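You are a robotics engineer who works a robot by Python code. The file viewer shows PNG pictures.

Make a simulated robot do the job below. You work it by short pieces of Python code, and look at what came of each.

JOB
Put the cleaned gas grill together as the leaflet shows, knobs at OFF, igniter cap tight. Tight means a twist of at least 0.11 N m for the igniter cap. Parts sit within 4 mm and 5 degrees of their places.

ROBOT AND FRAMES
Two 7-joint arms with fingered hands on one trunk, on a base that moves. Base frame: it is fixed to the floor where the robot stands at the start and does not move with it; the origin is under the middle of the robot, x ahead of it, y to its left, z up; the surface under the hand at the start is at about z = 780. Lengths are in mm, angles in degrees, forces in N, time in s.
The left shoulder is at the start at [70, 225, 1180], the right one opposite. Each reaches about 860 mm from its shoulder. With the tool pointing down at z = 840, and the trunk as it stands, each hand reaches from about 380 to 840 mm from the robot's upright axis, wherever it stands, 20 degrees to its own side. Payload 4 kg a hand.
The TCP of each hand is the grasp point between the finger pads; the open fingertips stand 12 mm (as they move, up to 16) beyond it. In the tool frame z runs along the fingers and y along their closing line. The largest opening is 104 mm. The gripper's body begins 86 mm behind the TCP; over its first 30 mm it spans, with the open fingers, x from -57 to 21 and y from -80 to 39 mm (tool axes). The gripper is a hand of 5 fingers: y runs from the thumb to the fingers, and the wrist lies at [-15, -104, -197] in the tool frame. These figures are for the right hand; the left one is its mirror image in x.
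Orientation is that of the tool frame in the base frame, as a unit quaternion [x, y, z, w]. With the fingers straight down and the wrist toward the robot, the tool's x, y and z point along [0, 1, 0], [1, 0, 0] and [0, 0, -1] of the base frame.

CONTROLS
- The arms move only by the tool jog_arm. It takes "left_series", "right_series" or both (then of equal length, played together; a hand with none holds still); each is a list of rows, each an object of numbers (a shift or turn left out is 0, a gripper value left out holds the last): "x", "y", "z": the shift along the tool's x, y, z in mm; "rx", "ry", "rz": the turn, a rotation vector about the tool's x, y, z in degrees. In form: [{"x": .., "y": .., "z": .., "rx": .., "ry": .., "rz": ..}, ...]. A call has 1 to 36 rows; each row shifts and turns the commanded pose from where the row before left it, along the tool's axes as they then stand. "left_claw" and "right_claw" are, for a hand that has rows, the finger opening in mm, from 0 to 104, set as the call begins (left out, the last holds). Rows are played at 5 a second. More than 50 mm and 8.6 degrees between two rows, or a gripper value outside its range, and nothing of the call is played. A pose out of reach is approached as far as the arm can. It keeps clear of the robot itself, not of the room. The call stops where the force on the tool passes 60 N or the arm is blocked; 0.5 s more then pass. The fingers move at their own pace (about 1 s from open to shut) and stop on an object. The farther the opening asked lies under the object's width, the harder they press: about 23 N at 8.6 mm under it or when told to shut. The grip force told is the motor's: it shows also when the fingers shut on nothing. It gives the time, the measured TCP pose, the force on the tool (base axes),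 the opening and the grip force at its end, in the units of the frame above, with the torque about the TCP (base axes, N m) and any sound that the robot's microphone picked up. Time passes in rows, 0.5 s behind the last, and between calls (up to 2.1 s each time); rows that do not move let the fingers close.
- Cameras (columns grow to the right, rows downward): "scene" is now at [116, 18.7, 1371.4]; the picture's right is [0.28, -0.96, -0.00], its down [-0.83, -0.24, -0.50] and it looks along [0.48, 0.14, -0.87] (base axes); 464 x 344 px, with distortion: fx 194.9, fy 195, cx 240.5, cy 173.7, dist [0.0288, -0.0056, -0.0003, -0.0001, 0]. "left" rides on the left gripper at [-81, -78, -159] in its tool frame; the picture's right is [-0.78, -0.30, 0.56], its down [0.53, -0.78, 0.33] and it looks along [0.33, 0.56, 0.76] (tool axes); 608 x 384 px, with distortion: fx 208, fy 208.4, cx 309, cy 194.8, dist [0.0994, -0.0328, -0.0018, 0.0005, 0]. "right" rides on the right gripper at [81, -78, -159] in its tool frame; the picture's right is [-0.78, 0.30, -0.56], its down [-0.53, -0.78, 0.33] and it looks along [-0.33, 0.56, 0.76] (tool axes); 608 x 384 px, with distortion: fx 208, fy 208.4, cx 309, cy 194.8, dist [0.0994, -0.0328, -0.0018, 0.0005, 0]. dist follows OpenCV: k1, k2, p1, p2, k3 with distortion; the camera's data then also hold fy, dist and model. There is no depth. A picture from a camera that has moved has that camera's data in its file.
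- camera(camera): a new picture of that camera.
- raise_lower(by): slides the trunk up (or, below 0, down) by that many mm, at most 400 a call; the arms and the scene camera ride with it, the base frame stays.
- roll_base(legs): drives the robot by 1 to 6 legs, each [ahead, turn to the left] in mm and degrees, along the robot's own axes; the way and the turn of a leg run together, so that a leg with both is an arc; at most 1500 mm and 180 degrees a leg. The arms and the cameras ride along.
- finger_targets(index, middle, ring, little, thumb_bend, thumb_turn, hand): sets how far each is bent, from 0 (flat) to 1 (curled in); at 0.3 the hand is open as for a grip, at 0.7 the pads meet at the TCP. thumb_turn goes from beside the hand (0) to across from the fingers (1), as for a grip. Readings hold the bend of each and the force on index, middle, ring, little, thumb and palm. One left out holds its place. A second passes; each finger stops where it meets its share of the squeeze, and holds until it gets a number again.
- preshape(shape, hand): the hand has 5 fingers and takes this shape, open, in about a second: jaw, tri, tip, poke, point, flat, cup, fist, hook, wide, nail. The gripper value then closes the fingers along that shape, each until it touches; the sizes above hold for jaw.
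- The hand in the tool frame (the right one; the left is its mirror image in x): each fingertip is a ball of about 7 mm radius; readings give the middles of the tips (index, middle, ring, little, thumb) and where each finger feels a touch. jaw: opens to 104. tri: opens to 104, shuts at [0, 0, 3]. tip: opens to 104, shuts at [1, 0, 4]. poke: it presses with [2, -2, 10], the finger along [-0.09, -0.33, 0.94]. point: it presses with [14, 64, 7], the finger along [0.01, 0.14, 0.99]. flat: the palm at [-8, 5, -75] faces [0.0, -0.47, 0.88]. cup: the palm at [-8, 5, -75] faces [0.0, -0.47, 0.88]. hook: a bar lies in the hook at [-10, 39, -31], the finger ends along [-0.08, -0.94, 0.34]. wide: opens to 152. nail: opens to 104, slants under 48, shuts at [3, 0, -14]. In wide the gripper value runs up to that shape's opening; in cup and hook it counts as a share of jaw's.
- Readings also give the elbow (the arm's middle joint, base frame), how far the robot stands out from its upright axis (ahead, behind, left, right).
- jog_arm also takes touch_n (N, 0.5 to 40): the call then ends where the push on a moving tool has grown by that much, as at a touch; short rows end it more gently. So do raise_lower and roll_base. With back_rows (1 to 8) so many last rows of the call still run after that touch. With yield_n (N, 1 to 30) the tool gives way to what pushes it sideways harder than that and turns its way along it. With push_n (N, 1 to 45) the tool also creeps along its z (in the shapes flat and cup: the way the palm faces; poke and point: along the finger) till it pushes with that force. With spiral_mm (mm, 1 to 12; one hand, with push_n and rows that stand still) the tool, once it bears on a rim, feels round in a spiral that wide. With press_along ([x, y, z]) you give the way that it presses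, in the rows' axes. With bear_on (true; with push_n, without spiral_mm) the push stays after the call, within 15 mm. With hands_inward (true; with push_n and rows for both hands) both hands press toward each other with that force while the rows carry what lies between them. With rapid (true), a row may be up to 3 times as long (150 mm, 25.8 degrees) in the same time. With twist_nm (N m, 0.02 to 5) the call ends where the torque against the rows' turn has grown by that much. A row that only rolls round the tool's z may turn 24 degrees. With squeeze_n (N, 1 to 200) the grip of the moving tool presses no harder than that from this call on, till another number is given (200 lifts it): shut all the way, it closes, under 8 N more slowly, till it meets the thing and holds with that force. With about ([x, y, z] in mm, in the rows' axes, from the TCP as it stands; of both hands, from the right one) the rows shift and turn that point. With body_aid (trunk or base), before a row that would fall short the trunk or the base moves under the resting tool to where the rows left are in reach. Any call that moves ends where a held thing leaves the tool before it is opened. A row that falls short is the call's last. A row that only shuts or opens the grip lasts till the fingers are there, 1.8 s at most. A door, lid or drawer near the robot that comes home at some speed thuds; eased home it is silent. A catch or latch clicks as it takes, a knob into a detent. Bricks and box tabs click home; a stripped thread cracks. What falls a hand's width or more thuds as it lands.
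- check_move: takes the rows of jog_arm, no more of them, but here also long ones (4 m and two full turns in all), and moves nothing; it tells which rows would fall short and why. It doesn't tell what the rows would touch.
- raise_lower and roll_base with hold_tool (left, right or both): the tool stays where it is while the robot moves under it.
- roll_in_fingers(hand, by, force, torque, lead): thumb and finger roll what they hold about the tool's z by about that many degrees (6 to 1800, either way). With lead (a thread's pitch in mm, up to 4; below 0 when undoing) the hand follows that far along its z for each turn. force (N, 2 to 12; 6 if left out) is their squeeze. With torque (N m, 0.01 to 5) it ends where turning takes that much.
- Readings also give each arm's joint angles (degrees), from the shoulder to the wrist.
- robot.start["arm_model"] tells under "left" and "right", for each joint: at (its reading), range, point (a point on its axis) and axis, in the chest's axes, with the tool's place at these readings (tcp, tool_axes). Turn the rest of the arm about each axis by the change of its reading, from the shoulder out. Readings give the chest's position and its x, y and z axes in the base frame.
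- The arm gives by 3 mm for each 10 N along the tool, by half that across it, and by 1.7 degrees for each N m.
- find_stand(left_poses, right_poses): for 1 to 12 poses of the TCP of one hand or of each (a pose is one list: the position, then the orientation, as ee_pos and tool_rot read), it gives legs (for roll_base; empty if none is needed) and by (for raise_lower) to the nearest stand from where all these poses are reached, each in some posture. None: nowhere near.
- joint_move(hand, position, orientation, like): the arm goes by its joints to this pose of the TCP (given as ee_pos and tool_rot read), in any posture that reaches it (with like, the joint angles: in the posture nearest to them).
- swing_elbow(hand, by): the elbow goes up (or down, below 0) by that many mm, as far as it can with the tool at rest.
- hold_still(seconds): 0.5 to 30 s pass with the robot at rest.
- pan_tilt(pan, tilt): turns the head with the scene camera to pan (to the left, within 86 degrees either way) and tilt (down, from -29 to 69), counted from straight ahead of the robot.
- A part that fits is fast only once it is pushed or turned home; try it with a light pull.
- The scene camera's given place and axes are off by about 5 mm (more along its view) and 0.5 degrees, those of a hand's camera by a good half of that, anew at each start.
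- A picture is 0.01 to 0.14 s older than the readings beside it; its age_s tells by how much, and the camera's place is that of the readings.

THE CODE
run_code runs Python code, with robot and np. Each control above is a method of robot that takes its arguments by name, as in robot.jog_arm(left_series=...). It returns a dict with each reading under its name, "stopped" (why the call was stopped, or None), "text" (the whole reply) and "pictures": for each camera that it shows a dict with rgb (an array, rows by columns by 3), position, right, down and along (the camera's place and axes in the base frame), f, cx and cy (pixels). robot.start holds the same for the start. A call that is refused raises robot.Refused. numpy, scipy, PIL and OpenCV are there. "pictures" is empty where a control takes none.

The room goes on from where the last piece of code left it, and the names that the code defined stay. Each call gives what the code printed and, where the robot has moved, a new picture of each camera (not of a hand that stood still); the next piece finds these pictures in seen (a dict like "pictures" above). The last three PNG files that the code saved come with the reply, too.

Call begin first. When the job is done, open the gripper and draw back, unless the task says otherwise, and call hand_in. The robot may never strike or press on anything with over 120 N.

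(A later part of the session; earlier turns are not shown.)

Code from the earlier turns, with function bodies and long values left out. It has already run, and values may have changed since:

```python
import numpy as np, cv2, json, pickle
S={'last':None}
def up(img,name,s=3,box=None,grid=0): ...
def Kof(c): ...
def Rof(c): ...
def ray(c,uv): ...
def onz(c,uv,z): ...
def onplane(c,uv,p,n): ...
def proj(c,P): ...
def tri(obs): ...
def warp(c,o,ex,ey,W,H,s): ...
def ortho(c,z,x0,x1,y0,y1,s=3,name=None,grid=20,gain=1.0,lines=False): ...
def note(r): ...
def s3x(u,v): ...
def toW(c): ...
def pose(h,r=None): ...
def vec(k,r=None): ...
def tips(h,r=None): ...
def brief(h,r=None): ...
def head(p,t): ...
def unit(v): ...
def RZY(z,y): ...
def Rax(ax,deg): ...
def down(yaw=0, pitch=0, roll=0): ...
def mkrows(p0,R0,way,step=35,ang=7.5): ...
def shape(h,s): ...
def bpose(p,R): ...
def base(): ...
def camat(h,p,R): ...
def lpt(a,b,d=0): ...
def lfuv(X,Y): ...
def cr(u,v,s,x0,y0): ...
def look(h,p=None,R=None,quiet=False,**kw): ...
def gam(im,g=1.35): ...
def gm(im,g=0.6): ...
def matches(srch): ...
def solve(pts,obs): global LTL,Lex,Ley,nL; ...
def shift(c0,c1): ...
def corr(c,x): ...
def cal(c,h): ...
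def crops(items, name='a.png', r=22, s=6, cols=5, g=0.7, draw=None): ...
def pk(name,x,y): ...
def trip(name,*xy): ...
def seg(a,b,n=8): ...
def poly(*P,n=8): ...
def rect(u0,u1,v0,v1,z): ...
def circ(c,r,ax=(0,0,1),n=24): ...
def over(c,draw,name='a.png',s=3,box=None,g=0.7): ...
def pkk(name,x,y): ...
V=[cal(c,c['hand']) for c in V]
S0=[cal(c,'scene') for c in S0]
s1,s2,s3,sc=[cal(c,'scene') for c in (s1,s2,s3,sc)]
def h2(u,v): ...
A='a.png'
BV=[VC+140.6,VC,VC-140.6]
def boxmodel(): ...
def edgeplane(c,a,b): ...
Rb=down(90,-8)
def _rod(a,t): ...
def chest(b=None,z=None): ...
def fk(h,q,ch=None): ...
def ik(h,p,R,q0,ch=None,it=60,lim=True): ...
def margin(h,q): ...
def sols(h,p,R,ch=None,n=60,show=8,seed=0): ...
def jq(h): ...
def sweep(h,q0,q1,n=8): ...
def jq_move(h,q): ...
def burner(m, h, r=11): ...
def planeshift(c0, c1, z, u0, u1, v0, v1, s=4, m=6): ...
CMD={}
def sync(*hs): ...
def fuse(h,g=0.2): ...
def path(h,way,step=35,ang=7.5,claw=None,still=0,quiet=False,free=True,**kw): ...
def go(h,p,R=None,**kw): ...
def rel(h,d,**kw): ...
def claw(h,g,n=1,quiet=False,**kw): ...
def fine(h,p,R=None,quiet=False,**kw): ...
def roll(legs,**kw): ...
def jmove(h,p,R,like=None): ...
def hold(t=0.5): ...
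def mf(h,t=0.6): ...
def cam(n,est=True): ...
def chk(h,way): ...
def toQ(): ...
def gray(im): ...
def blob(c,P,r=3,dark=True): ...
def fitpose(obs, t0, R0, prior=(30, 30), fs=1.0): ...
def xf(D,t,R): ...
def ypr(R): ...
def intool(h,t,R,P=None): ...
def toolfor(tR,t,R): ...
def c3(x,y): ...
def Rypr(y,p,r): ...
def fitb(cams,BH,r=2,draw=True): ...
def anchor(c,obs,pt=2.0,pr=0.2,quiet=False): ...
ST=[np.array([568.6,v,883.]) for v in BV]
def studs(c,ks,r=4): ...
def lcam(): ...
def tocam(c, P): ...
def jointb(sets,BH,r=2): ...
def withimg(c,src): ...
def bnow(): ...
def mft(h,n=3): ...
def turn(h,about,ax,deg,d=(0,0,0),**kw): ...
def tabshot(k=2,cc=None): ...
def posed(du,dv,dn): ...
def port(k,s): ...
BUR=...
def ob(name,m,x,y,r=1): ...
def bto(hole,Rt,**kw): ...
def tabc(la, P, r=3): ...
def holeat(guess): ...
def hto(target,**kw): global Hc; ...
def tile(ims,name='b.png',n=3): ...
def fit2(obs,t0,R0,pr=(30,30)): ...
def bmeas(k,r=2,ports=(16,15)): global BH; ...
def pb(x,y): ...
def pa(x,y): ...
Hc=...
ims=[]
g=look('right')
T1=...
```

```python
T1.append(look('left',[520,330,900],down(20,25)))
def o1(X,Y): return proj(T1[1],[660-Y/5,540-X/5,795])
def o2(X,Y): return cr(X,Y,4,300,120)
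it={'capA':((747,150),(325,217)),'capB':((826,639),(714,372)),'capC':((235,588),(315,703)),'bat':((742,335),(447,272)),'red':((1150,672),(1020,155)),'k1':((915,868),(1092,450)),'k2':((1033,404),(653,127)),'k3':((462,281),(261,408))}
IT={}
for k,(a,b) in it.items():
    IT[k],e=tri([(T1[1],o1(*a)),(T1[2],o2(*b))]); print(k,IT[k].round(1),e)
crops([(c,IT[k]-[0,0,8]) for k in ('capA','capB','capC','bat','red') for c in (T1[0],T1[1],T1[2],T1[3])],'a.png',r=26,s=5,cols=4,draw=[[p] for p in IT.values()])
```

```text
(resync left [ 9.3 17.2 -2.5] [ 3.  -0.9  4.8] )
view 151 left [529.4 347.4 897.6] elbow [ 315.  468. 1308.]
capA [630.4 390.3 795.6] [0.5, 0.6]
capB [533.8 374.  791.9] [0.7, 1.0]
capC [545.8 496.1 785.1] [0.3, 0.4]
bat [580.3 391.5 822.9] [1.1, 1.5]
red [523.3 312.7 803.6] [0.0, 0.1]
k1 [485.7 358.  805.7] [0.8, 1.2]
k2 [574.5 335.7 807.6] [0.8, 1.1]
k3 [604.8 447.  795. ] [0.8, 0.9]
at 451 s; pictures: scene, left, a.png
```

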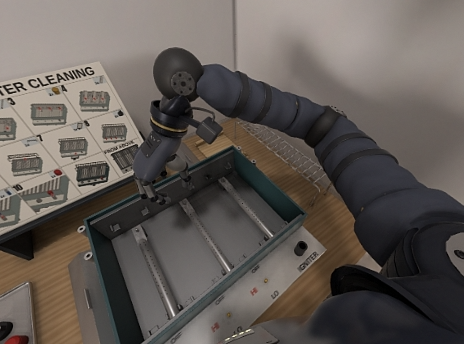

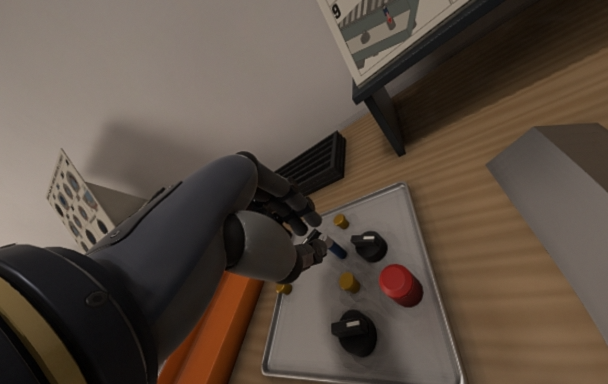

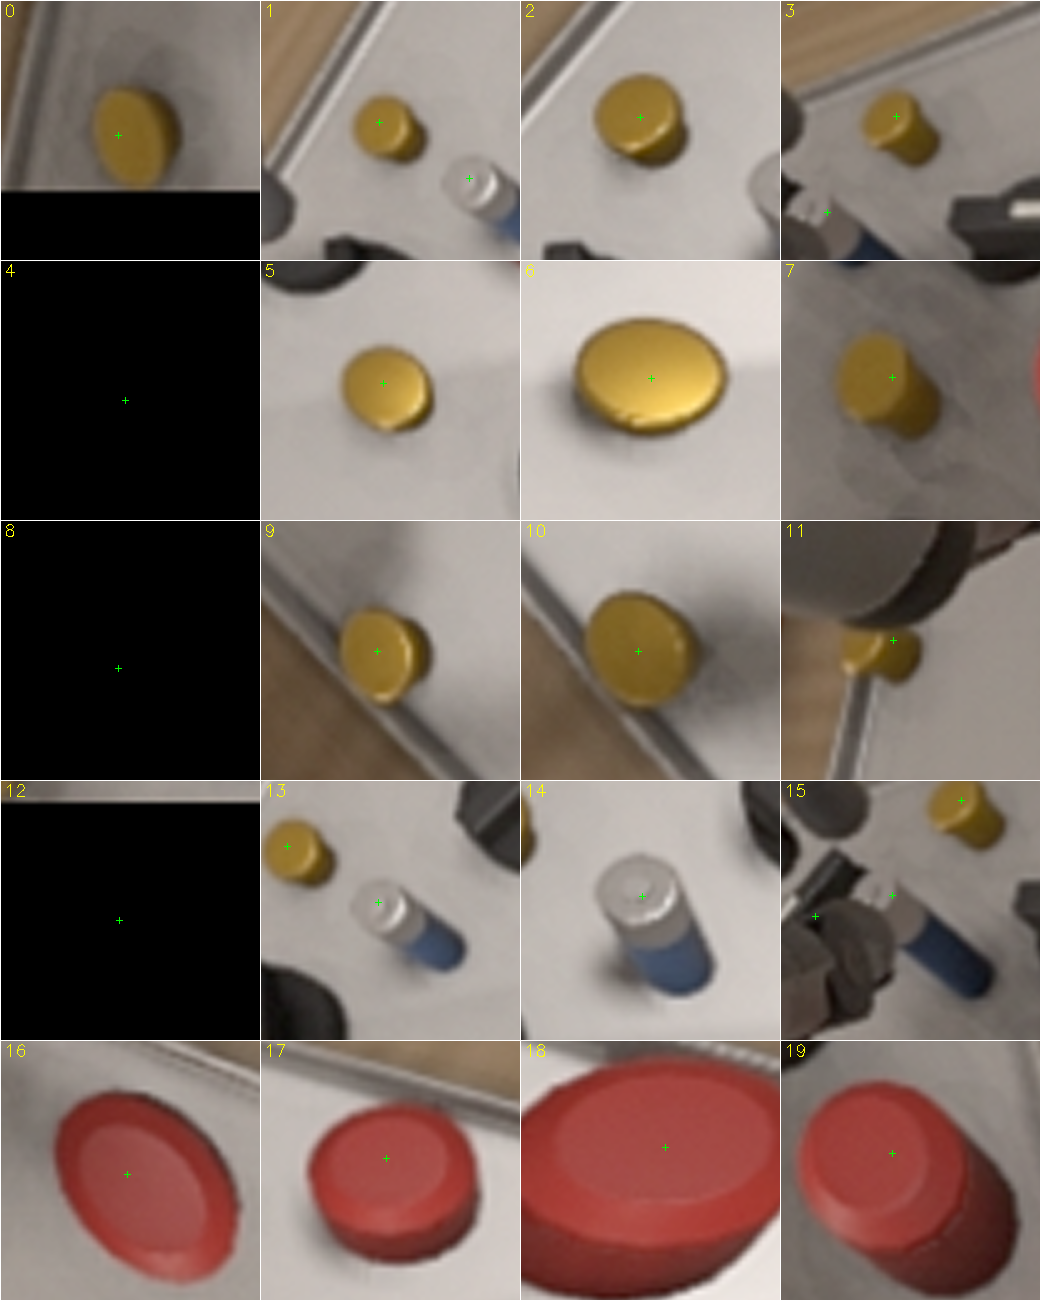

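```python
IT['capA']=trip(A,(132,137),(382,126),(637,114),(889,116))
IT['capB']=trip(A,(384,385),(651,374),(873,376))
IT['capC']=trip(A,(376,654),(637,650),(865,648))
IT['bat']=trip(A,(380,905),(637,892),(877,891))
IT['red']=trip(A,(141,1184),(388,1163),(670,1139),(872,1154))
def cyl(c,r,z0,z1): return [circ([c[0],c[1],z0],r),circ([c[0],c[1],z1],r)]
D=sum([[circ(IT[k],9),circ([*IT[k][:2],783],6.5)] for k in ('capA','capB','capC')],[])+cyl(IT['bat'],7,783,IT['bat'][2]-1)+cyl(IT['red'],14,783,IT['red'][2]-3)
crops([(c,IT[k]-[0,0,8]) for k in ('capA','capB','capC','bat','red') for c in (T1[1],T1[2],T1[3])],'a.png',r=26,s=5,cols=3,draw=D)
print(jq('left'),base())
for yw in (0,-45,-90):
  for p in (IT['capB'],ST[0],ST[2]):
    print(yw,p); sols('left',p,down(yw,0),show=2,n=25)
```

```text
[627.8 390.  798.2] [2.1, 0.7, 1.9, 0.7]
[532.2 375.  798. ] [0.6, 1.7, 0.6]
[541.5 493.3 797.2] [0.6, 2.8, 2.0]
[578.4 392.2 828.1] [1.2, 1.2, 0.3]
[521.6 314.  807.8] [1.7, 0.9, 2.4, 0.9]
[ -8.2 116.2 -55.2 144.  156.6  67.3 -38.3] [106.62 -24.52 -12.7 ]
0 [532.21 374.97 798.02]
  q [ 12. 106. -68. 122.  -5. -25. 111.] m 22.0 elb [ 287.  496. 1251.] wr [428. 390. 995.]
  q [-34.  30.  39. 122.  43. -66.   1.] m 22.0 elb [123. 382. 938.] wr [428. 390. 995.]
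0 [568.6   0.8 883. ]
  q [  88.   39. -109.  130. -140.   88.  -69.] m 14.0 elb [ 528.  309. 1162.] wr [ 464.   16. 1080.]
  q [  38.   33.  -56.  130.   16. -109.   74.] m 6.0 elb [441. 302. 961.] wr [ 464.   16. 1080.]
0 [ 568.6 -280.4  883. ]
  q [  67.   -9.  -83.   80.   28. -101.   94.] m 14.0 elb [ 498.   42. 1055.] wr [ 464. -265. 1080.]
  q [  83.  -10. -101.   80. -131.   90.  -73.] m 13.0 elb [ 519.   35. 1138.] wr [ 464. -265. 1080.]
-45 [532.21 374.97 798.02]
  q [  9. 105. -63. 107.  -0.  16.  71.] m 37.0 elb [ 294.  495. 1249.] wr [469. 459. 995.]
  q [-32.  41.  40. 107.  79. -73. -51.] m 34.0 elb [162. 424. 966.] wr [469. 459. 995.]
-45 [568.6   0.8 883. ]
  q [  63.   55.  -81.  129. -136.   62. -133.] m 15.0 elb [ 461.  393. 1090.] wr [ 505.   85. 1080.]
  q [ 32.  44. -44. 129.  41. -78.  28.] m 15.0 elb [413. 364. 979.] wr [ 505.   85. 1080.]
-45 [ 568.6 -280.4  883. ]
  q [ 66.   3. -80.  90.  37. -75.  53.] m 26.0 elb [ 520.  113. 1047.] wr [ 505. -196. 1080.]
  q [  91.    1. -109.   90. -127.   55. -106.] m 24.0 elb [ 544.   96. 1180.] wr [ 505. -196. 1080.]
-90 [532.21 374.97 798.02]
  q [-21.  55.  25.  91.  95. -91. -90.] m 24.0 elb [ 237.  458. 1002.] wr [547. 479. 995.]
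  q [-42.  76.  21.  91. 118. -68. -97.] m 24.0 elb [ 260.  501. 1112.] wr [547. 480. 995.]
-90 [568.6   0.8 883. ]
  q [ 45.  49. -52. 115.  80. -68. -26.] m 29.0 elb [ 442.  377. 1027.] wr [ 584.  105. 1080.]
  q [ 34.  41. -36. 115.  74. -80. -29.] m 29.0 elb [422. 348. 974.] wr [ 584.  105. 1080.]
-90 [ 568.6 -280.4  883. ]
  q [  92.    5. -111.   80.  100.  -33.   -5.] m 28.0 elb [ 548.  114. 1186.] wr [ 584. -176. 1080.]
  q [ 59.   3. -65.  80.  62. -68. -13.] m 26.0 elb [ 504.  117. 1014.] wr [ 583. -176. 1080.]
at 451 s; pictures: a.png
```

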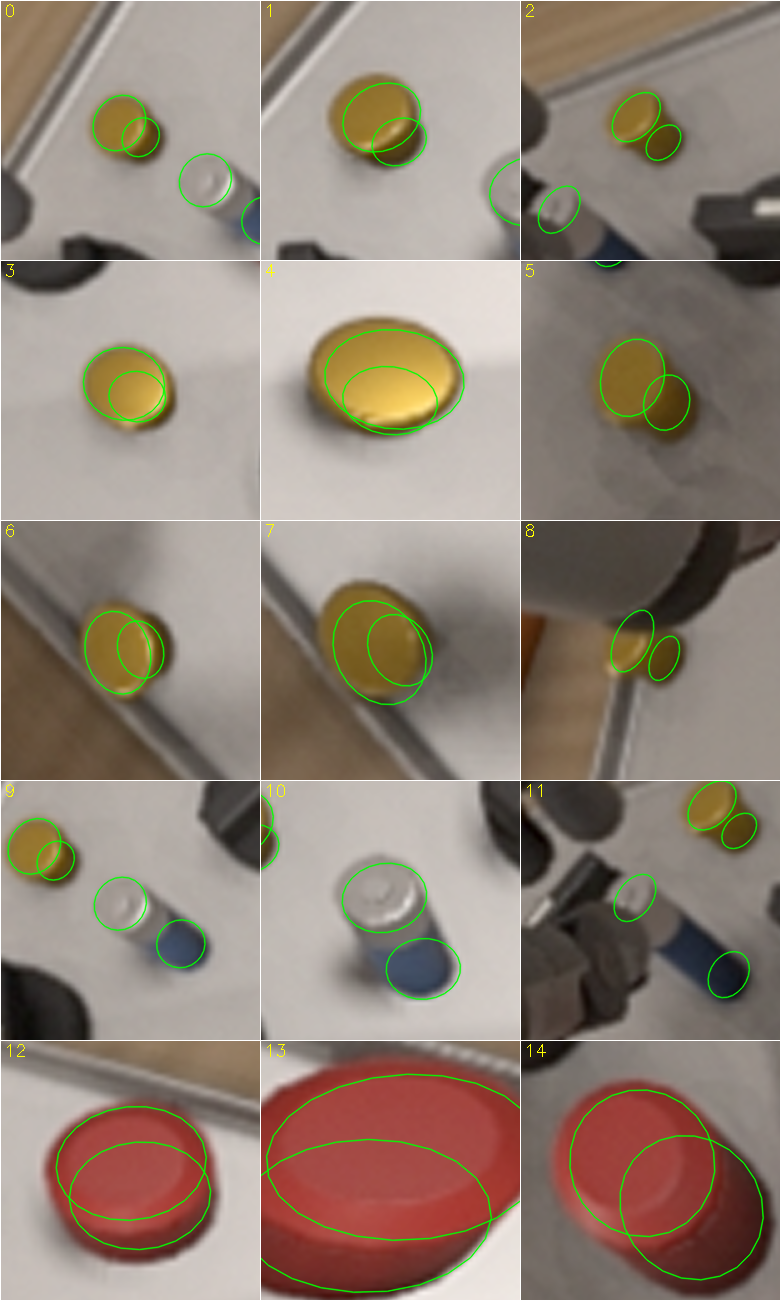

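```python
go('left',[560,400,980],down(-20,10),quiet=True)
def tilt(yaw,lean=25): # left hand, leaning toward its index side
    return down(yaw,0)@Rax([0,1,0],lean)
Rc=tilt(-90); print(Rc)
o=sols('left',[530,330,980],Rc,show=4,n=40)
chk('left',[([530,330,980],Rc)])
go('left',[530,330,980],Rc); print(jq('left'))
for sh in ('nail','tip'):
    r=shape('left',sh); r=claw('left',28,6,quiet=True); print(sh,r['left_fingertips'],r['left_bend'])
s=head(55,50); up(gm(s,.8),'a.png',4,(80,40,380,280))
```

```text
[[ 0.91  0.    0.42]
 [ 0.   -1.    0.  ]
 [ 0.42  0.   -0.91]]
  q [ 117.  120. -108.  122.  113.  -71.  -85.] m 22.0 elb [ 162.  496. 1105.] wr [ 460.  434. 1165.]
  q [ 44. 122. -67. 122. -30.  41.  64.] m 22.0 elb [ 185.  485. 1301.] wr [ 460.  434. 1165.]
  q [ 129.  123. -114.  122.  -72.   78.   97.] m 22.0 elb [ 169.  486. 1069.] wr [ 460.  434. 1165.]
  q [-30.  50.  57. 122. 101. -92. -79.] m 22.0 elb [ 196.  458. 1003.] wr [ 460.  434. 1165.]
every row is in reach
L t 455.6 stop: None | p [529.3 329.4 980.5] z [ 0.42  0.   -0.91] y [-0. -1. -0.] F [ 0.3  0.  -0.2] T [0. 0. 0.] gap 9.6 grip 0.1 ff [0.1, 0.0, 0.0, 0.0, 0.1, 0.0] elb [ 269.  413. 1409.]
   >> left joints allow a turn about the tool's z of: [160.0, -60.0]
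[  3.9 136.9 -53.4 121.4  22.3  39.4  17.2]
nail [[-2.1, 21.1, -14.0], [9.2, -3.3, -46.7], [25.4, -6.6, -54.9], [36.0, -8.3, -61.9], [-2.2, -22.5, -14.6]] [0.71, 0.93, 0.95, 0.96, 0.5, 1.0]
tip [[0.5, 20.8, 4.0], [9.2, -3.3, -46.7], [24.8, -7.9, -55.8], [36.0, -8.3, -61.9], [0.0, -22.0, 2.3]] [0.58, 0.93, 0.95, 0.96, 0.6, 1.0]
at 465 s; pictures: scene, left, a.png
```

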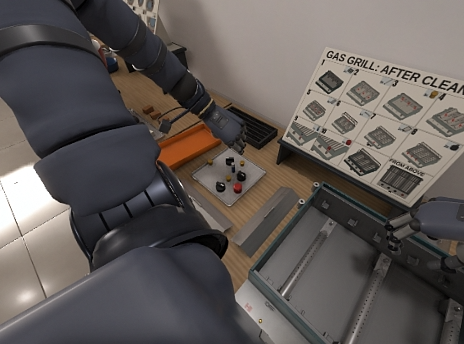

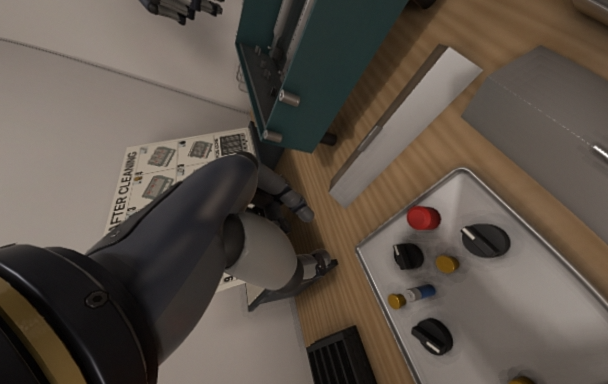

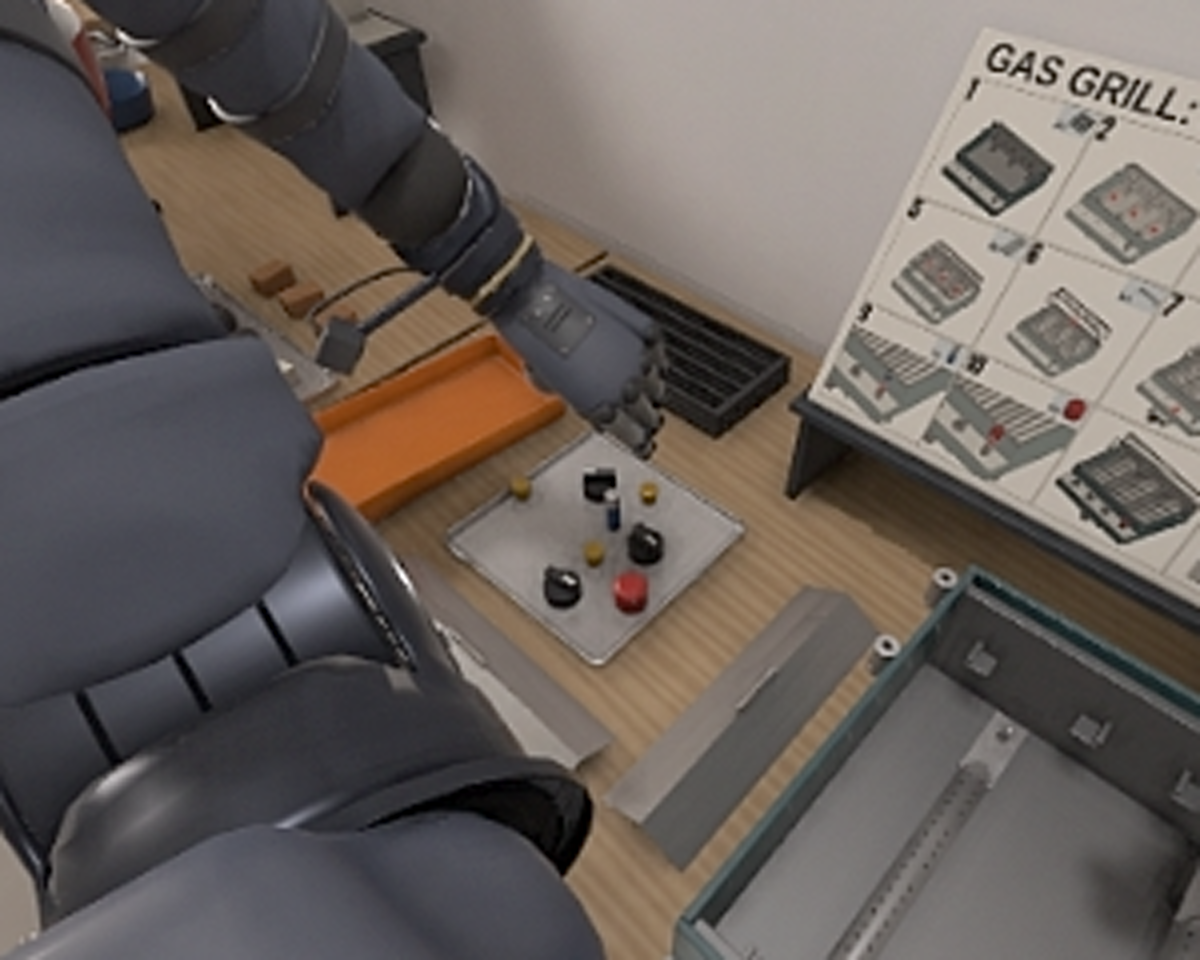

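```python
roll([[-110,0]],hold_tool='both')
print(jq('left'))
for p in ([530,330,980],IT['capA'],IT['capC'],ST[0],ST[2]):
    print(p); o=sols('left',p,Rc,show=3,n=30)
```

```text
base [ -1.2   -3.01 -12.2 ] None chest z 1180.7 [] elbows [ 237.  430. 1383.] [ 303. -394. 1132.]
[-15.3 133.1 -29.7 106.6  23.9  38.7  27.9]
[530, 330, 980]
  q [-14.  70.  29. 106. 103. -75. -79.] m 38.0 elb [ 172.  510. 1075.] wr [ 460.  435. 1165.]
  q [  6. 111. -28. 106. -27.  39.  69.] m 36.0 elb [ 186.  505. 1294.] wr [ 460.  435. 1165.]
  q [ 123.   98. -122.  106.  -64.   60.   95.] m 25.0 elb [ 164.  528. 1154.] wr [ 460.  434. 1165.]
[627.84 390.02 798.2 ]
  q [ 45.  71. -65.  63. -46.  53.  58.] m 61.0 elb [ 271.  482. 1100.] wr [558. 494. 983.]
  q [ 25.  64. -28.  63. -68.  63.  66.] m 52.0 elb [ 255.  471. 1049.] wr [558. 494. 983.]
  q [  25.   64.  -28.   63.  112.  -63. -114.] m 52.0 elb [ 255.  471. 1048.] wr [558. 494. 983.]
[541.51 493.33 797.15]
  q [ 50.  84. -86.  62. -22.  57.  37.] m 58.0 elb [ 223.  513. 1148.] wr [472. 598. 982.]
  q [ 10.  82. -37.  62. -34.  60.  42.] m 55.0 elb [ 209.  514. 1125.] wr [472. 598. 982.]
  q [  -5.   74.   -8.   62.  128.  -66. -130.] m 36.0 elb [ 193.  509. 1086.] wr [472. 598. 982.]
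[568.6   0.8 883. ]
  q [ 50.  45. -58. 107.  61. -55. -33.] m 37.0 elb [ 352.  376. 1030.] wr [ 499.  105. 1068.]
  q [ 37.  36. -39. 107.  55. -67. -41.] m 37.0 elb [326. 344. 970.] wr [ 499.  105. 1068.]
  q [ 26.  17. -17. 107.  43. -85. -57.] m 30.0 elb [284. 257. 903.] wr [ 499.  105. 1068.]
[ 568.6 -280.4  883. ]
  q [ 64.  -0. -71.  69.  47. -54. -20.] m 23.0 elb [ 403.  119. 1043.] wr [ 499. -176. 1068.]
  q [ 54.  -5. -54.  69.  35. -63. -31.] m 18.0 elb [370.  98. 998.] wr [ 498. -176. 1068.]
  q [  54.   -6.  -54.   69. -145.   63.  149.] m 17.0 elb [368.  97. 997.] wr [ 499. -176. 1068.]
at 468 s; pictures: scene
```

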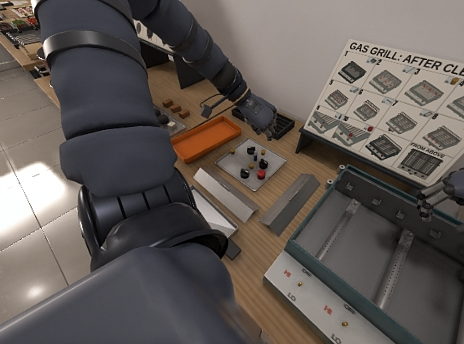

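```python
q1,ok=ik('left',np.array([530,330,1020.]),Rc,[50,85,-60,106,120,-60,-85]); print(q1,ok)
sweep('left',jq('left'),q1,6)
```

```text
[ 53.63  98.73 -53.87 106.05 126.7  -56.73 -87.38] True
  tcp [528. 330. 981.] cam [ 388.  407. 1092.] wr [ 458.  434. 1166.] elb [ 240.  429. 1387.]
  tcp [ 594.  385. 1028.] cam [ 411.  417. 1085.] wr [ 444.  455. 1179.] elb [ 200.  459. 1371.]
  tcp [ 615.  448. 1053.] cam [ 424.  431. 1085.] wr [ 435.  467. 1184.] elb [ 169.  484. 1344.]
  tcp [ 605.  484. 1044.] cam [ 421.  435. 1086.] wr [ 432.  471. 1185.] elb [ 150.  504. 1311.]
  tcp [ 583.  472. 1018.] cam [ 409.  427. 1092.] wr [ 436.  467. 1187.] elb [ 143.  518. 1274.]
  tcp [ 560.  414. 1003.] cam [ 395.  415. 1108.] wr [ 446.  454. 1192.] elb [ 148.  526. 1240.]
  tcp [ 530.  330. 1020.] cam [ 390.  407. 1131.] wr [ 460.  434. 1205.] elb [ 164.  528. 1211.]
at 468 s; pictures: none, as the robot has not moved
```

```python
jmove('left',[530,330,1020],Rc,like=q1); print(jq('left'))
RC=tilt(-10)
def tcp_for(pp,R,dz=3): return np.array(pp,float)-R[:,2]*dz
chk('left',[([540,490,900],RC),(tcp_for([541.5,493,793],RC),RC)])
a=look('left',[535,470,900],tilt(-70),claw=27); b=look('left',tcp_for([541.5,493,830],RC),RC); print(jq('left'))
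def capD(P,h=16.5): return [circ(P,9.7),circ(np.array(P)-[0,0,h],7.4),[P]]
crops([(c,IT['capC']-[0,0,8]) for c in (a,b,T1[1],T1[2],V[-3])],'a.png',r=30,s=6,cols=3,draw=capD(IT['capC']))
```

```text
L t 471.2 stop: None | p [ 529.7  329.7 1020.8] z [ 0.42 -0.   -0.91] y [-0. -1. -0.] F [-0.1 -0.4  0.2] T [0.01 0.02 0.01] gap 27.3 grip 0.1 ff [0.0, 0.0, 0.1, 0.0, 0.2, 0.0] elb [ 167.  528. 1212.]
[ 49.9  98.9 -50.  105.8 127.2 -56.9 -87.1]
every row is in reach
view 152 left [536.3 470.5 899.9] elbow [ 152.  531. 1213.]
view 153 left [541.6 491.5 832. ] elbow [ 183.  529. 1190.]
[ 42.2  94.6 -76.2 104.   29.  -34.9  46.6]
at 477 s; pictures: scene, left, a.png
```

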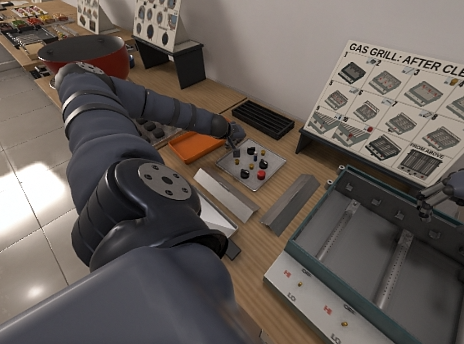

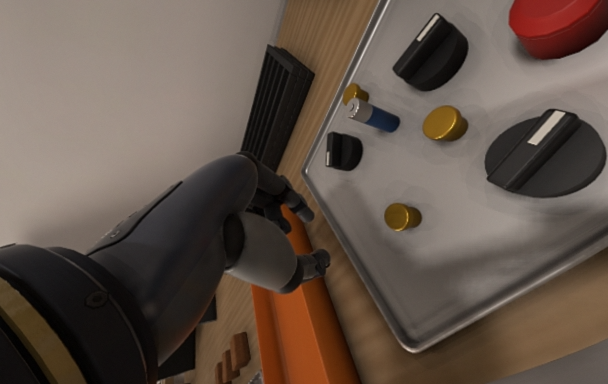

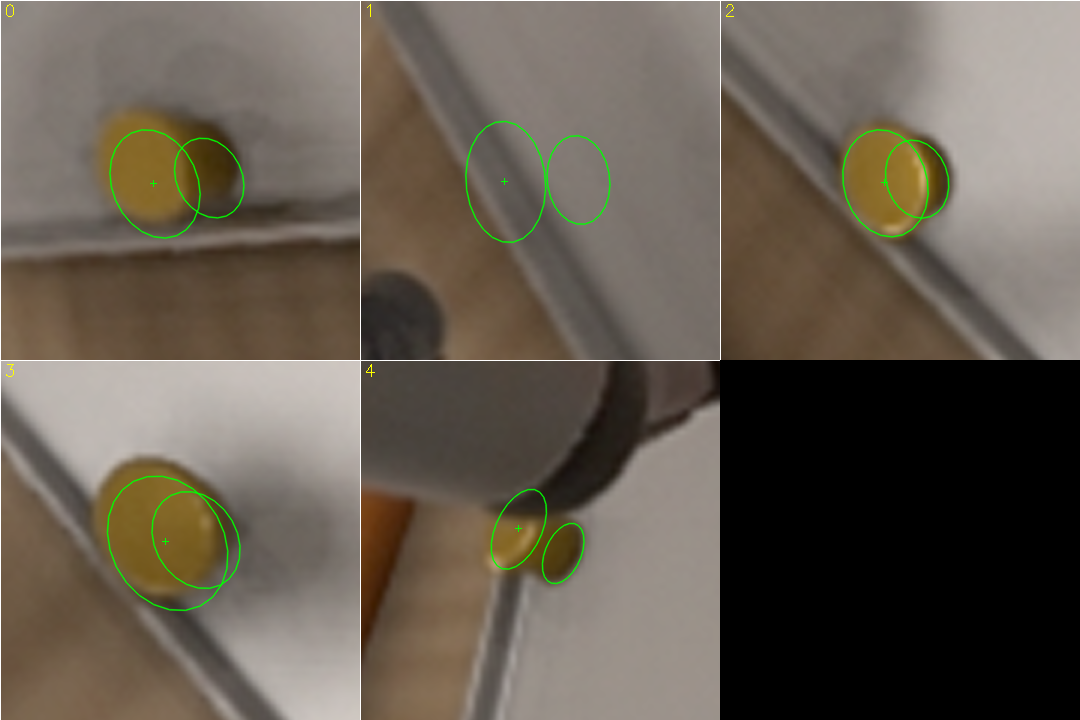

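```python
brief('left'); print(CMD['left'], b['position'], b['along'])
c2=cam('left'); print(c2['position'])
D=[[p] for p in IT.values()]+[rect(446,655,290,505,790)]
over(c2,D,'a.png',2); over(a,D,'b.png',2)
s=cam('scene'); over(s,D,'c.png',8,(200,120,310,210))
```

```text
L t 476.6 stop: None | p [541.6 491.5 832. ] z [ 0.07  0.42 -0.91] y [ 0.99 -0.17  0.  ] F [ 0.4 -0.5 -0.8] T [-0.   -0.02  0.  ] gap 26.2 grip 0.1 ff [0.1, 0.0, 0.1, 0.0, 0.0, 0.1] elb [ 183.  529. 1190.]
   >> left_mean force: [0.05, 0.03, -0.11] | right_mean force: [0.0, -0.01, 0.31]
(array([541.35, 491.72, 832.56]), array([[ 0.16,  0.98,  0.07],
       [ 0.89, -0.17,  0.42],
       [ 0.42,  0.  , -0.91]])) [442.48 369.88 937.21] [ 0.66  0.52 -0.54]
[442.48 369.88 937.21]
at 477 s; pictures: a.png, b.png, c.png
```

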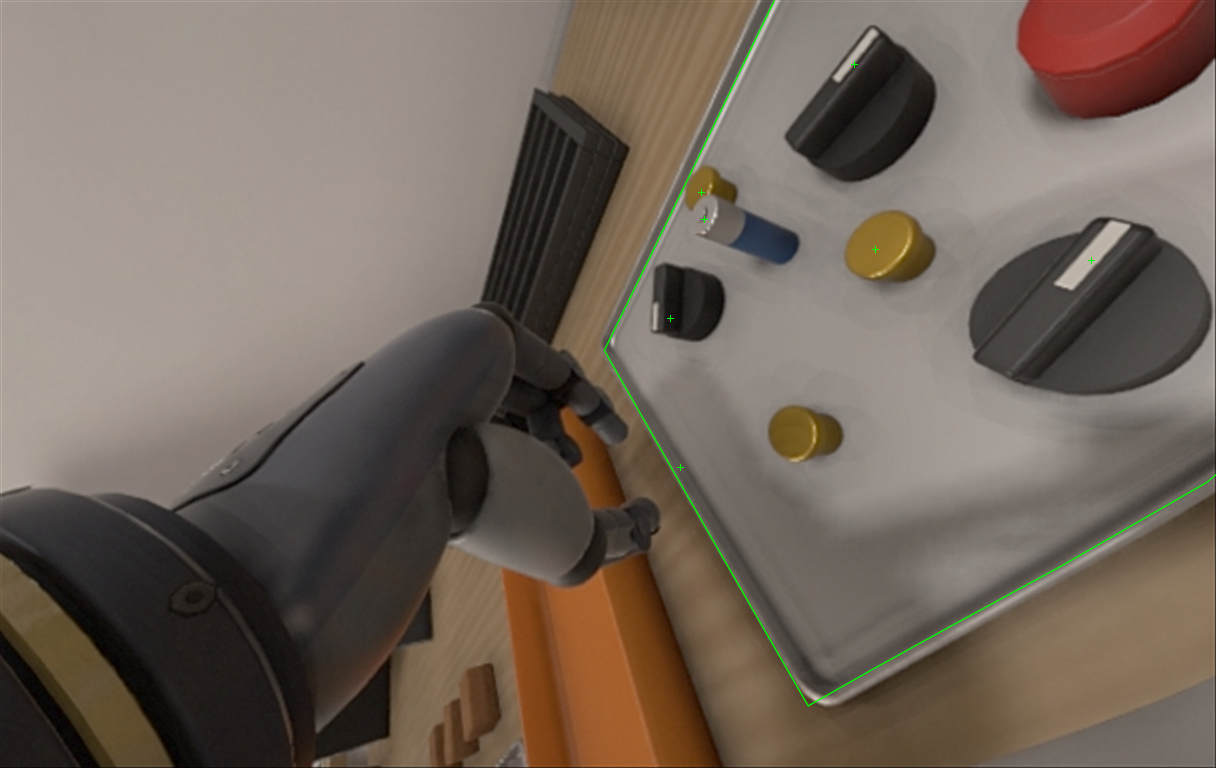

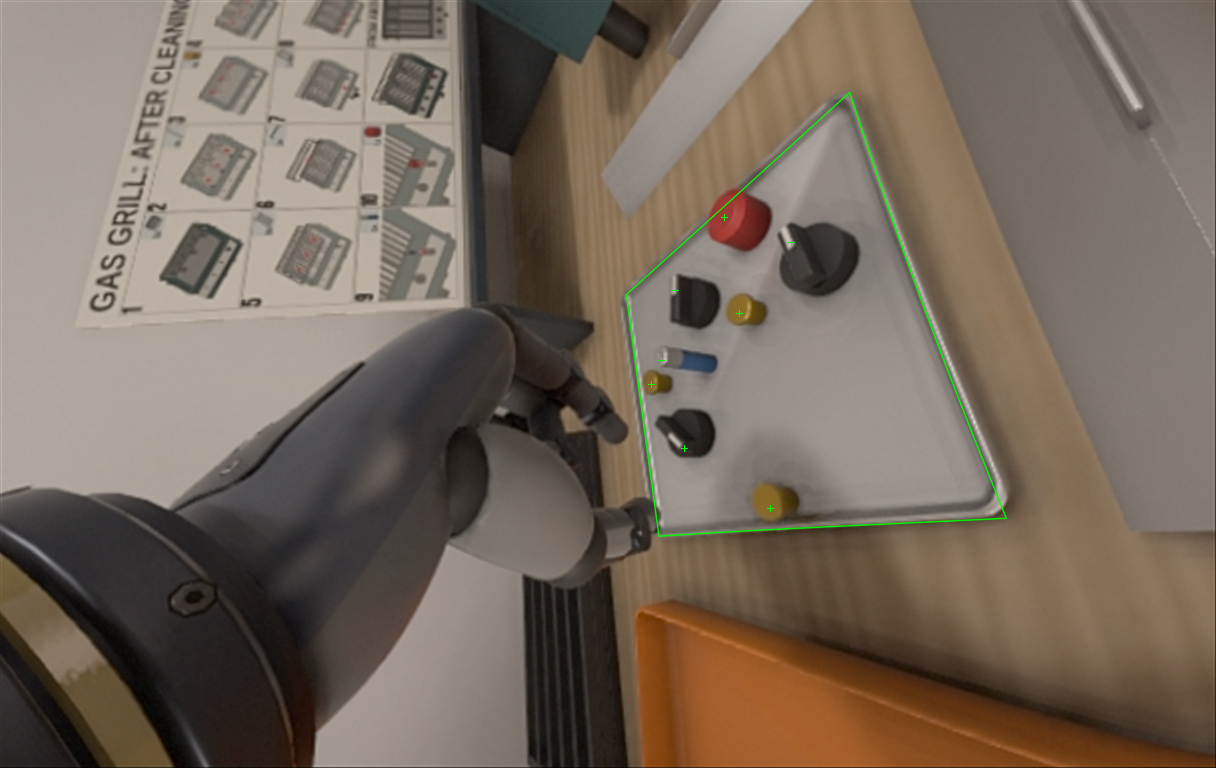

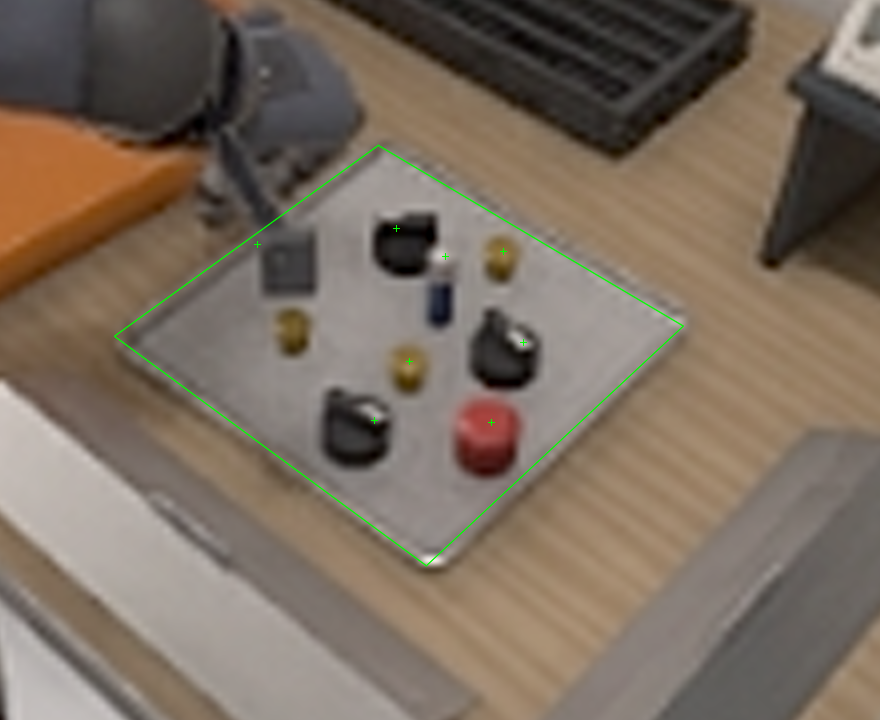

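```python
def brass(c,P,r=14):
    uv=proj(c,P) if len(P)==3 else np.array(P); x,y=np.round(uv).astype(int); x0,y0=max(x-r,0),max(y-r,0); w=c['rgb'][y0:y+r+1,x0:x+r+1].astype(float)
    m=np.clip((w[...,0]-w[...,2])/(w[...,0]+12)-0.5,0,0.12); jj,ii=np.mgrid[:m.shape[0],:m.shape[1]]
    return np.array([x0+(m*ii).sum()/m.sum(),y0+(m*jj).sum()/m.sum()]) if m.sum()>0 else np.array([np.nan]*2)
for n,c,r_ in (('sc',sc,5),('S03',S0[3],5),('V11',V[11],8),('T1',T1[1],14),('T2',T1[2],18),('a',a,16)):
    print(n,onz(c,brass(c,[541.5,493,791],r_),792).round(1))
for i in range(3):
    c=look('left',quiet=True); hold(1); print(onz(c,brass(c,(400,217),24),792).round(1),onz(c,(396,216),798.5).round(1))
print(tri([(c,(396,216)),(s,(200+293/8,120+323/8))]))
```

```text
sc [542.7 493.3 792. ]
S03 [543.  493.7 792. ]
V11 [543.9 493.3 792. ]
T1 [542.1 493.  792. ]
T2 [544.5 493.7 792. ]
a [542.4 490.1 792. ]
[511.  436.5 792. ] [510.8 436.4 798.5]
[511.  436.5 792. ] [510.9 436.3 798.5]
[511.  436.5 792. ] [510.8 436.3 798.5]
(array([510.03, 435.77, 799.84]), [0.2, 0.0])
at 481 s; pictures: scene
```

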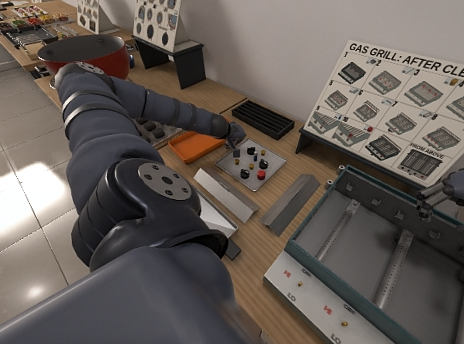

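```python
IT['capC']=np.array([510.5,436.3,799.])
go('left',[530,470,890],tilt(-45),quiet=True,step=20,ang=5); print(jq('left'))
a=look('left',tcp_for([510.5,436.3,835],Rc),Rc,step=20,ang=5); print(jq('left'))
P=onz(a,brass(a,IT['capC']-[0,0,7],20),792.5); print(P)
crops([(c,IT['capC']-[0,0,8]) for c in (a,c)],'a.png',r=40,s=6,cols=3,draw=capD(IT['capC']))
```

```text
[ 30.6 106.7 -64.8 104.  113.7 -11.7 -56.6]
view 157 left [509.7 436.8 837.6] elbow [ 173.  529. 1185.]
[  60.2   95.2  -92.6   85.8  150.   -47.2 -132.2]
[510.58 434.58 792.5 ]
at 486 s; pictures: scene, left, a.png
```

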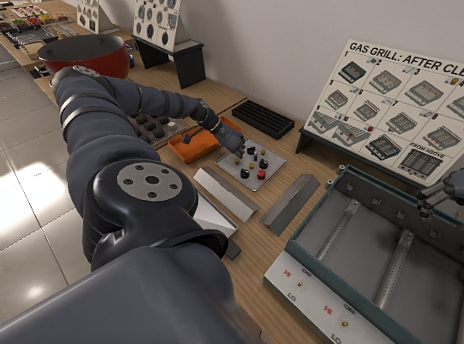

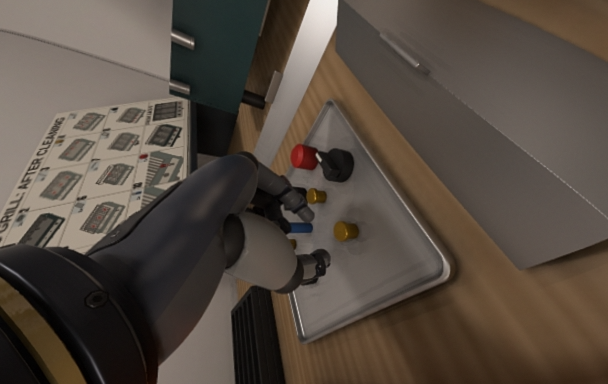

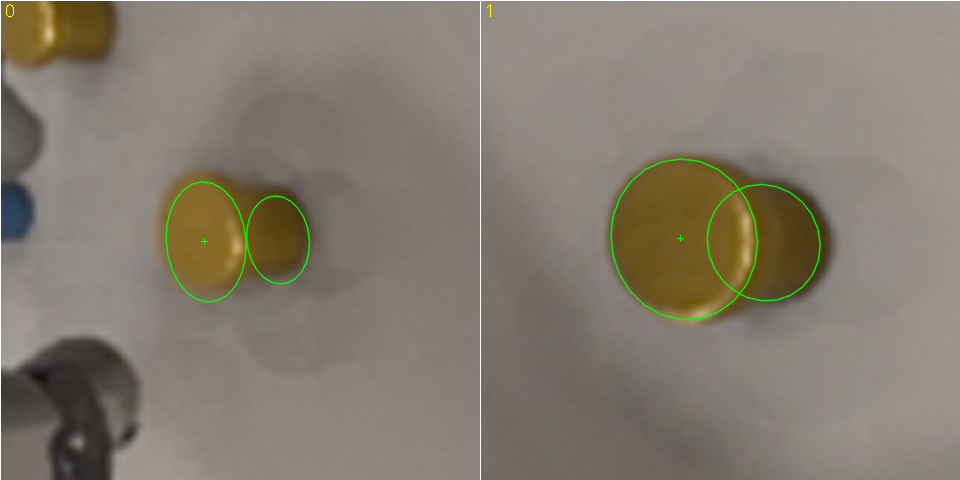

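```python
chk('left',[(tcp_for([510.8,435,792.5],Rc),Rc)])
go('left',tcp_for([510.8,435,792.5],Rc),Rc,step=8,touch_n=2.5); print(jq('left'))
a=look('left'); print(a['tips'][[0,4]])
crops([(a,[510.8,435,792.5])],'a.png',r=45,s=8,draw=[[p] for p in a['tips'][[0,4]]]+capD([510.6,435,799.5],18))
```

```text
every row is in reach
L t 488.8 stop: stopped in row 6 (left hand): the force on the tool changed by as much as was asked; the commanded pose now lies on the row's line, as far along as the tool got | p [509.3 436.2 797.6] z [ 0.43 -0.   -0.9 ] y [-0. -1.  0.] F [ 0.2 -0.   1.2] T [0.   0.   0.03] gap 26.2 grip 0.1 ff [0.9, 0.0, 0.0, 0.0, 0.1, 0.1] elb [ 196.  523. 1168.]
   >> left_touch: [[-3.2, 22.3, 13.6], -, -, -, -] | left joints allow a turn about the tool's z of: [120.0, -10.0] | stopped in row 6 (left hand): the force on the tool changed by as much as was asked; the commanded pose now lies on the row's line, as far along as the tool got
[  57.4   91.   -96.1   82.   156.4  -44.1 -139.8]
view 158 left [509.4 436.4 797.4] elbow [ 196.  523. 1168.]
[[510.64 415.37 794.9 ]
 [510.42 458.27 795.39]]
at 489 s; pictures: scene, left, a.png
```

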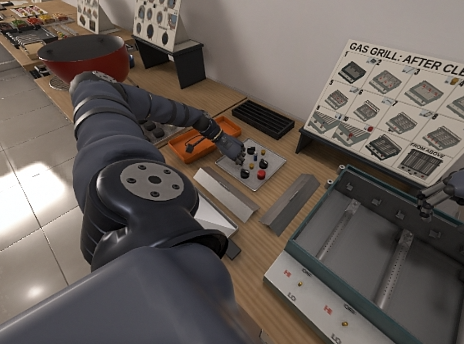

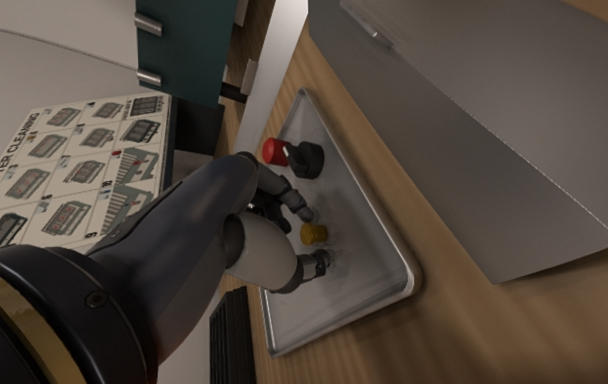

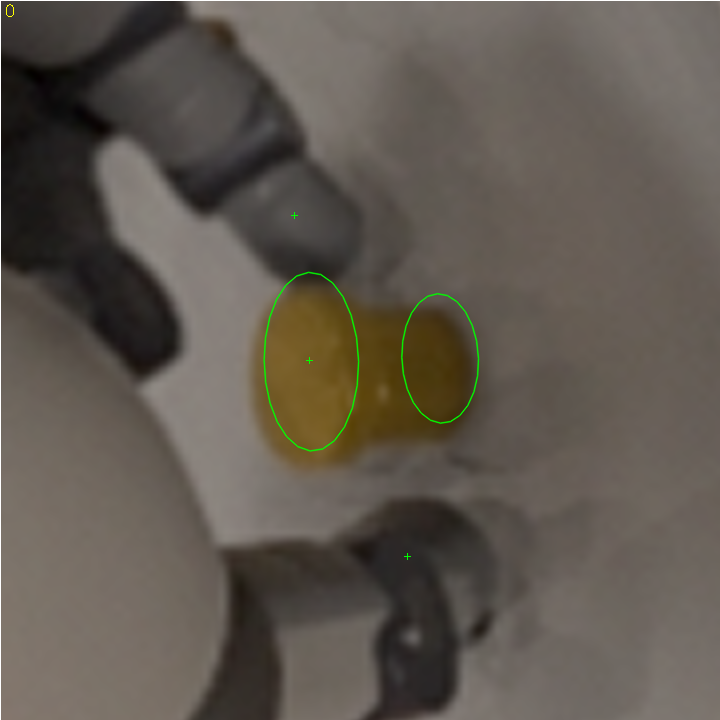

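```python
rel('left',[0,0,0.7],quiet=True)
r=claw('left',0,7,squeeze_n=8); print(r['left_fingertips'])
a=look('left')
rel('left',[0,0,25],step=8); b=look('left'); print(S['last']['left_fingertips'])
crops([(x,x['tool'][0]) for x in (a,b)],'a.png',r=40,s=7,draw=[])
```

```text
L t 491.4 stop: None | p [509.5 435.5 797.2] z [ 0.43 -0.   -0.9 ] y [-0. -1.  0.] F [0.  0.6 1.6] T [ 0.01 -0.02  0.06] gap 10.2 grip 3.5 ff [5.1, 0.1, 0.0, 0.0, 3.5, 0.2] elb [ 196.  526. 1172.]
   >> left_mean force: [0.0, 0.04, 1.06] | left_touch: [[-1.6, 9.3, 3.8], -, -, -, [1.3, -10.3, 0.4]] | right_mean force: [-0.09, -0.04, -0.03] | left joints allow a turn about the tool's z of: [120.0, -10.0]
[[-0.8, 11.4, 4.0], [9.4, -4.4, -52.5], [24.9, -7.5, -60.9], [36.9, -6.9, -67.6], [-0.3, -14.9, 2.5]]
view 159 left [509.5 435.5 797.2] elbow [ 196.  526. 1172.]
L t 493.0 stop: None | p [508.5 435.7 819.6] z [ 0.43 -0.   -0.9 ] y [-0. -1.  0.] F [ 0.5 -0.5 -0.1] T [-0.01  0.01  0.02] gap 9.9 grip 3.4 ff [3.6, 0.1, 0.0, 0.0, 3.3, 0.1] elb [ 183.  526. 1181.]
   >> left_touch: [[-1.2, 8.4, 1.1], -, -, -, [1.1, -10.5, -0.5]] | left joints allow a turn about the tool's z of: [120.0, -10.0]
view 160 left [508.6 435.4 819.2] elbow [ 183.  526. 1181.]
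[[-0.8, 11.4, 4.0], [8.9, -4.4, -54.2], [24.9, -7.5, -60.9], [36.9, -6.9, -67.6], [-0.3, -14.9, 2.5]]
at 494 s; pictures: scene, left, a.png
```

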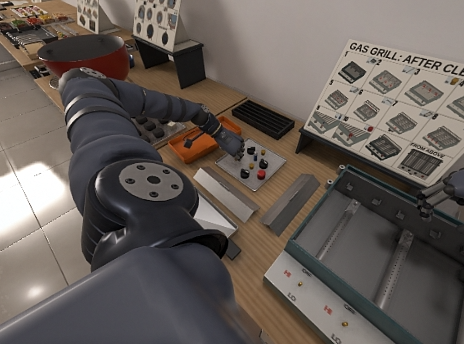

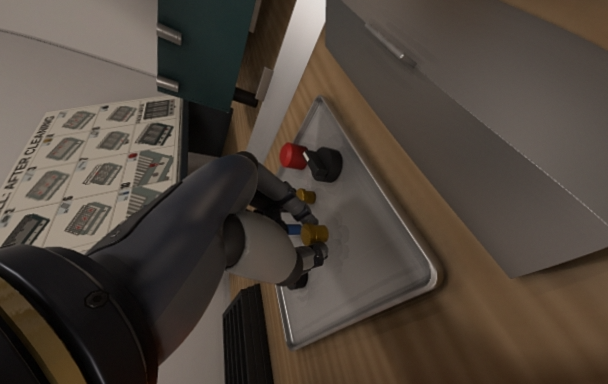

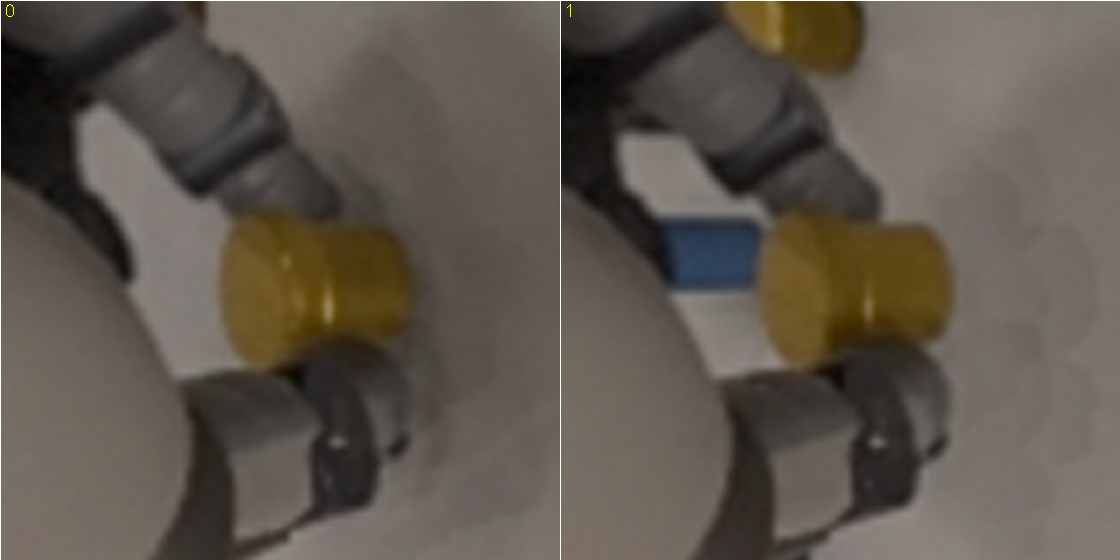

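```python
lib9=r'''
def hullmask(c,parts,box,s):
    H,W=int((box[3]-box[1])*s),int((box[2]-box[0])*s); m=np.zeros((H,W),np.uint8)
    for P in parts:
        q=(proj(c,P)-box[:2]+0.5)*s-0.5; h=cv2.convexHull((q*16).astype(np.int32)); cv2.fillConvexPoly(m,h,255,cv2.LINE_AA,4)
    return m.astype(np.float32)/255
def lathe(prof,t,ax,n=32):
    ax=unit(ax); return [np.vstack([circ(np.array(t)+ax*z0,r0,ax,n),circ(np.array(t)+ax*z1,r1,ax,n)]) for z0,r0,z1,r1 in prof]
def latheD(prof,t,ax):
    ax=unit(ax); return [circ(np.array(t)+ax*z,r,ax) for z0,r0,z1,r1 in prof for z,r in ((z0,r0),(z1,r1))]
def brassness(im):
    w=im.astype(np.float32); return np.clip(((w[...,1]-w[...,2])/(w[...,1]+10)-0.22)/0.3,0,1)
def redness(im):
    w=im.astype(np.float32); return np.clip(((w[...,0]-w[...,1])/(w[...,0]+10)-0.2)/0.3,0,1)
def silres(c,parts,box,fn,wout=1.0):
    box=np.array(box); m=cv2.resize(hullmask(c,parts,box,6),None,fx=1/6,fy=1/6,interpolation=cv2.INTER_AREA); m=cv2.GaussianBlur(m,(0,0),0.8)
    o=fn(c['rgb'][box[1]:box[3],box[0]:box[2]]); r=m-o
    return np.where(r>0,r*wout,r).ravel()
def boxat(c,P,r):
    x,y=np.round(proj(c,P)).astype(int); H,W=c['rgb'].shape[:2]; return (max(x-r,0),max(y-r,0),min(x+r,W),min(y+r,H))
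def numfit(f,x0,steps,it=12):
    x=np.array(x0,float); steps=np.array(steps,float); lam=1e-3; r=f(x)
    for i in range(it):
        J=np.array([(f(x+np.eye(len(x))[k]*steps[k])-f(x-np.eye(len(x))[k]*steps[k]))/2 for k in range(len(x))]).T
        for tr in range(6):
            d=-np.linalg.solve(J.T@J+lam*np.diag(np.diag(J.T@J)+1e-6),J.T@r)*steps; r2=f(x+d)
            if r2@r2<r@r: x=x+d; r=r2; lam/=3; break
            lam*=8
        else: break
        if np.abs(d/steps).max()<0.03: break
    return x,r@r
'''
open('lib9.py','w').write(lib9); exec(lib9)
views=[(V[153],[510.6,436,784]),(V[157],[510.6,435,784]),(V[153],[532.2,375,784]),(V[152],[532.2,375,784])]
def f(x):
    prof=[(0,x[0],x[2],x[0]),(x[2],x[1],x[3],x[1])]
    return np.concatenate([silres(c,lathe(prof,np.array(P)+[x[4+2*i],x[5+2*i],0],[0,0,1]),boxat(c,np.array(P)+[0,0,8],26 if i<3 else 17),brassness) for i,(c,P) in enumerate(views)])
x,e=numfit(f,[7.5,9.7,12,17]+[0]*8,[.3]*12); print(x,e)
CAP=[(0,x[0],x[2],x[0]),(x[2],x[1],x[3],x[1])]
ims=[]
for i,(c,P) in enumerate(views):
    ims.append(over(c,latheD(CAP,np.array(P)+[x[4+2*i],x[5+2*i],0],[0,0,1]),'b.png',8,boxat(c,np.array(P)+[0,0,8],28)))
tile(ims,n=2)
```

```text
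[ 6.78  9.43 14.33 18.05 -1.63 -1.29 -2.56  0.93 -2.13 -1.53 -2.64 -1.  ] 22.60829
at 494 s; pictures: b.png
```

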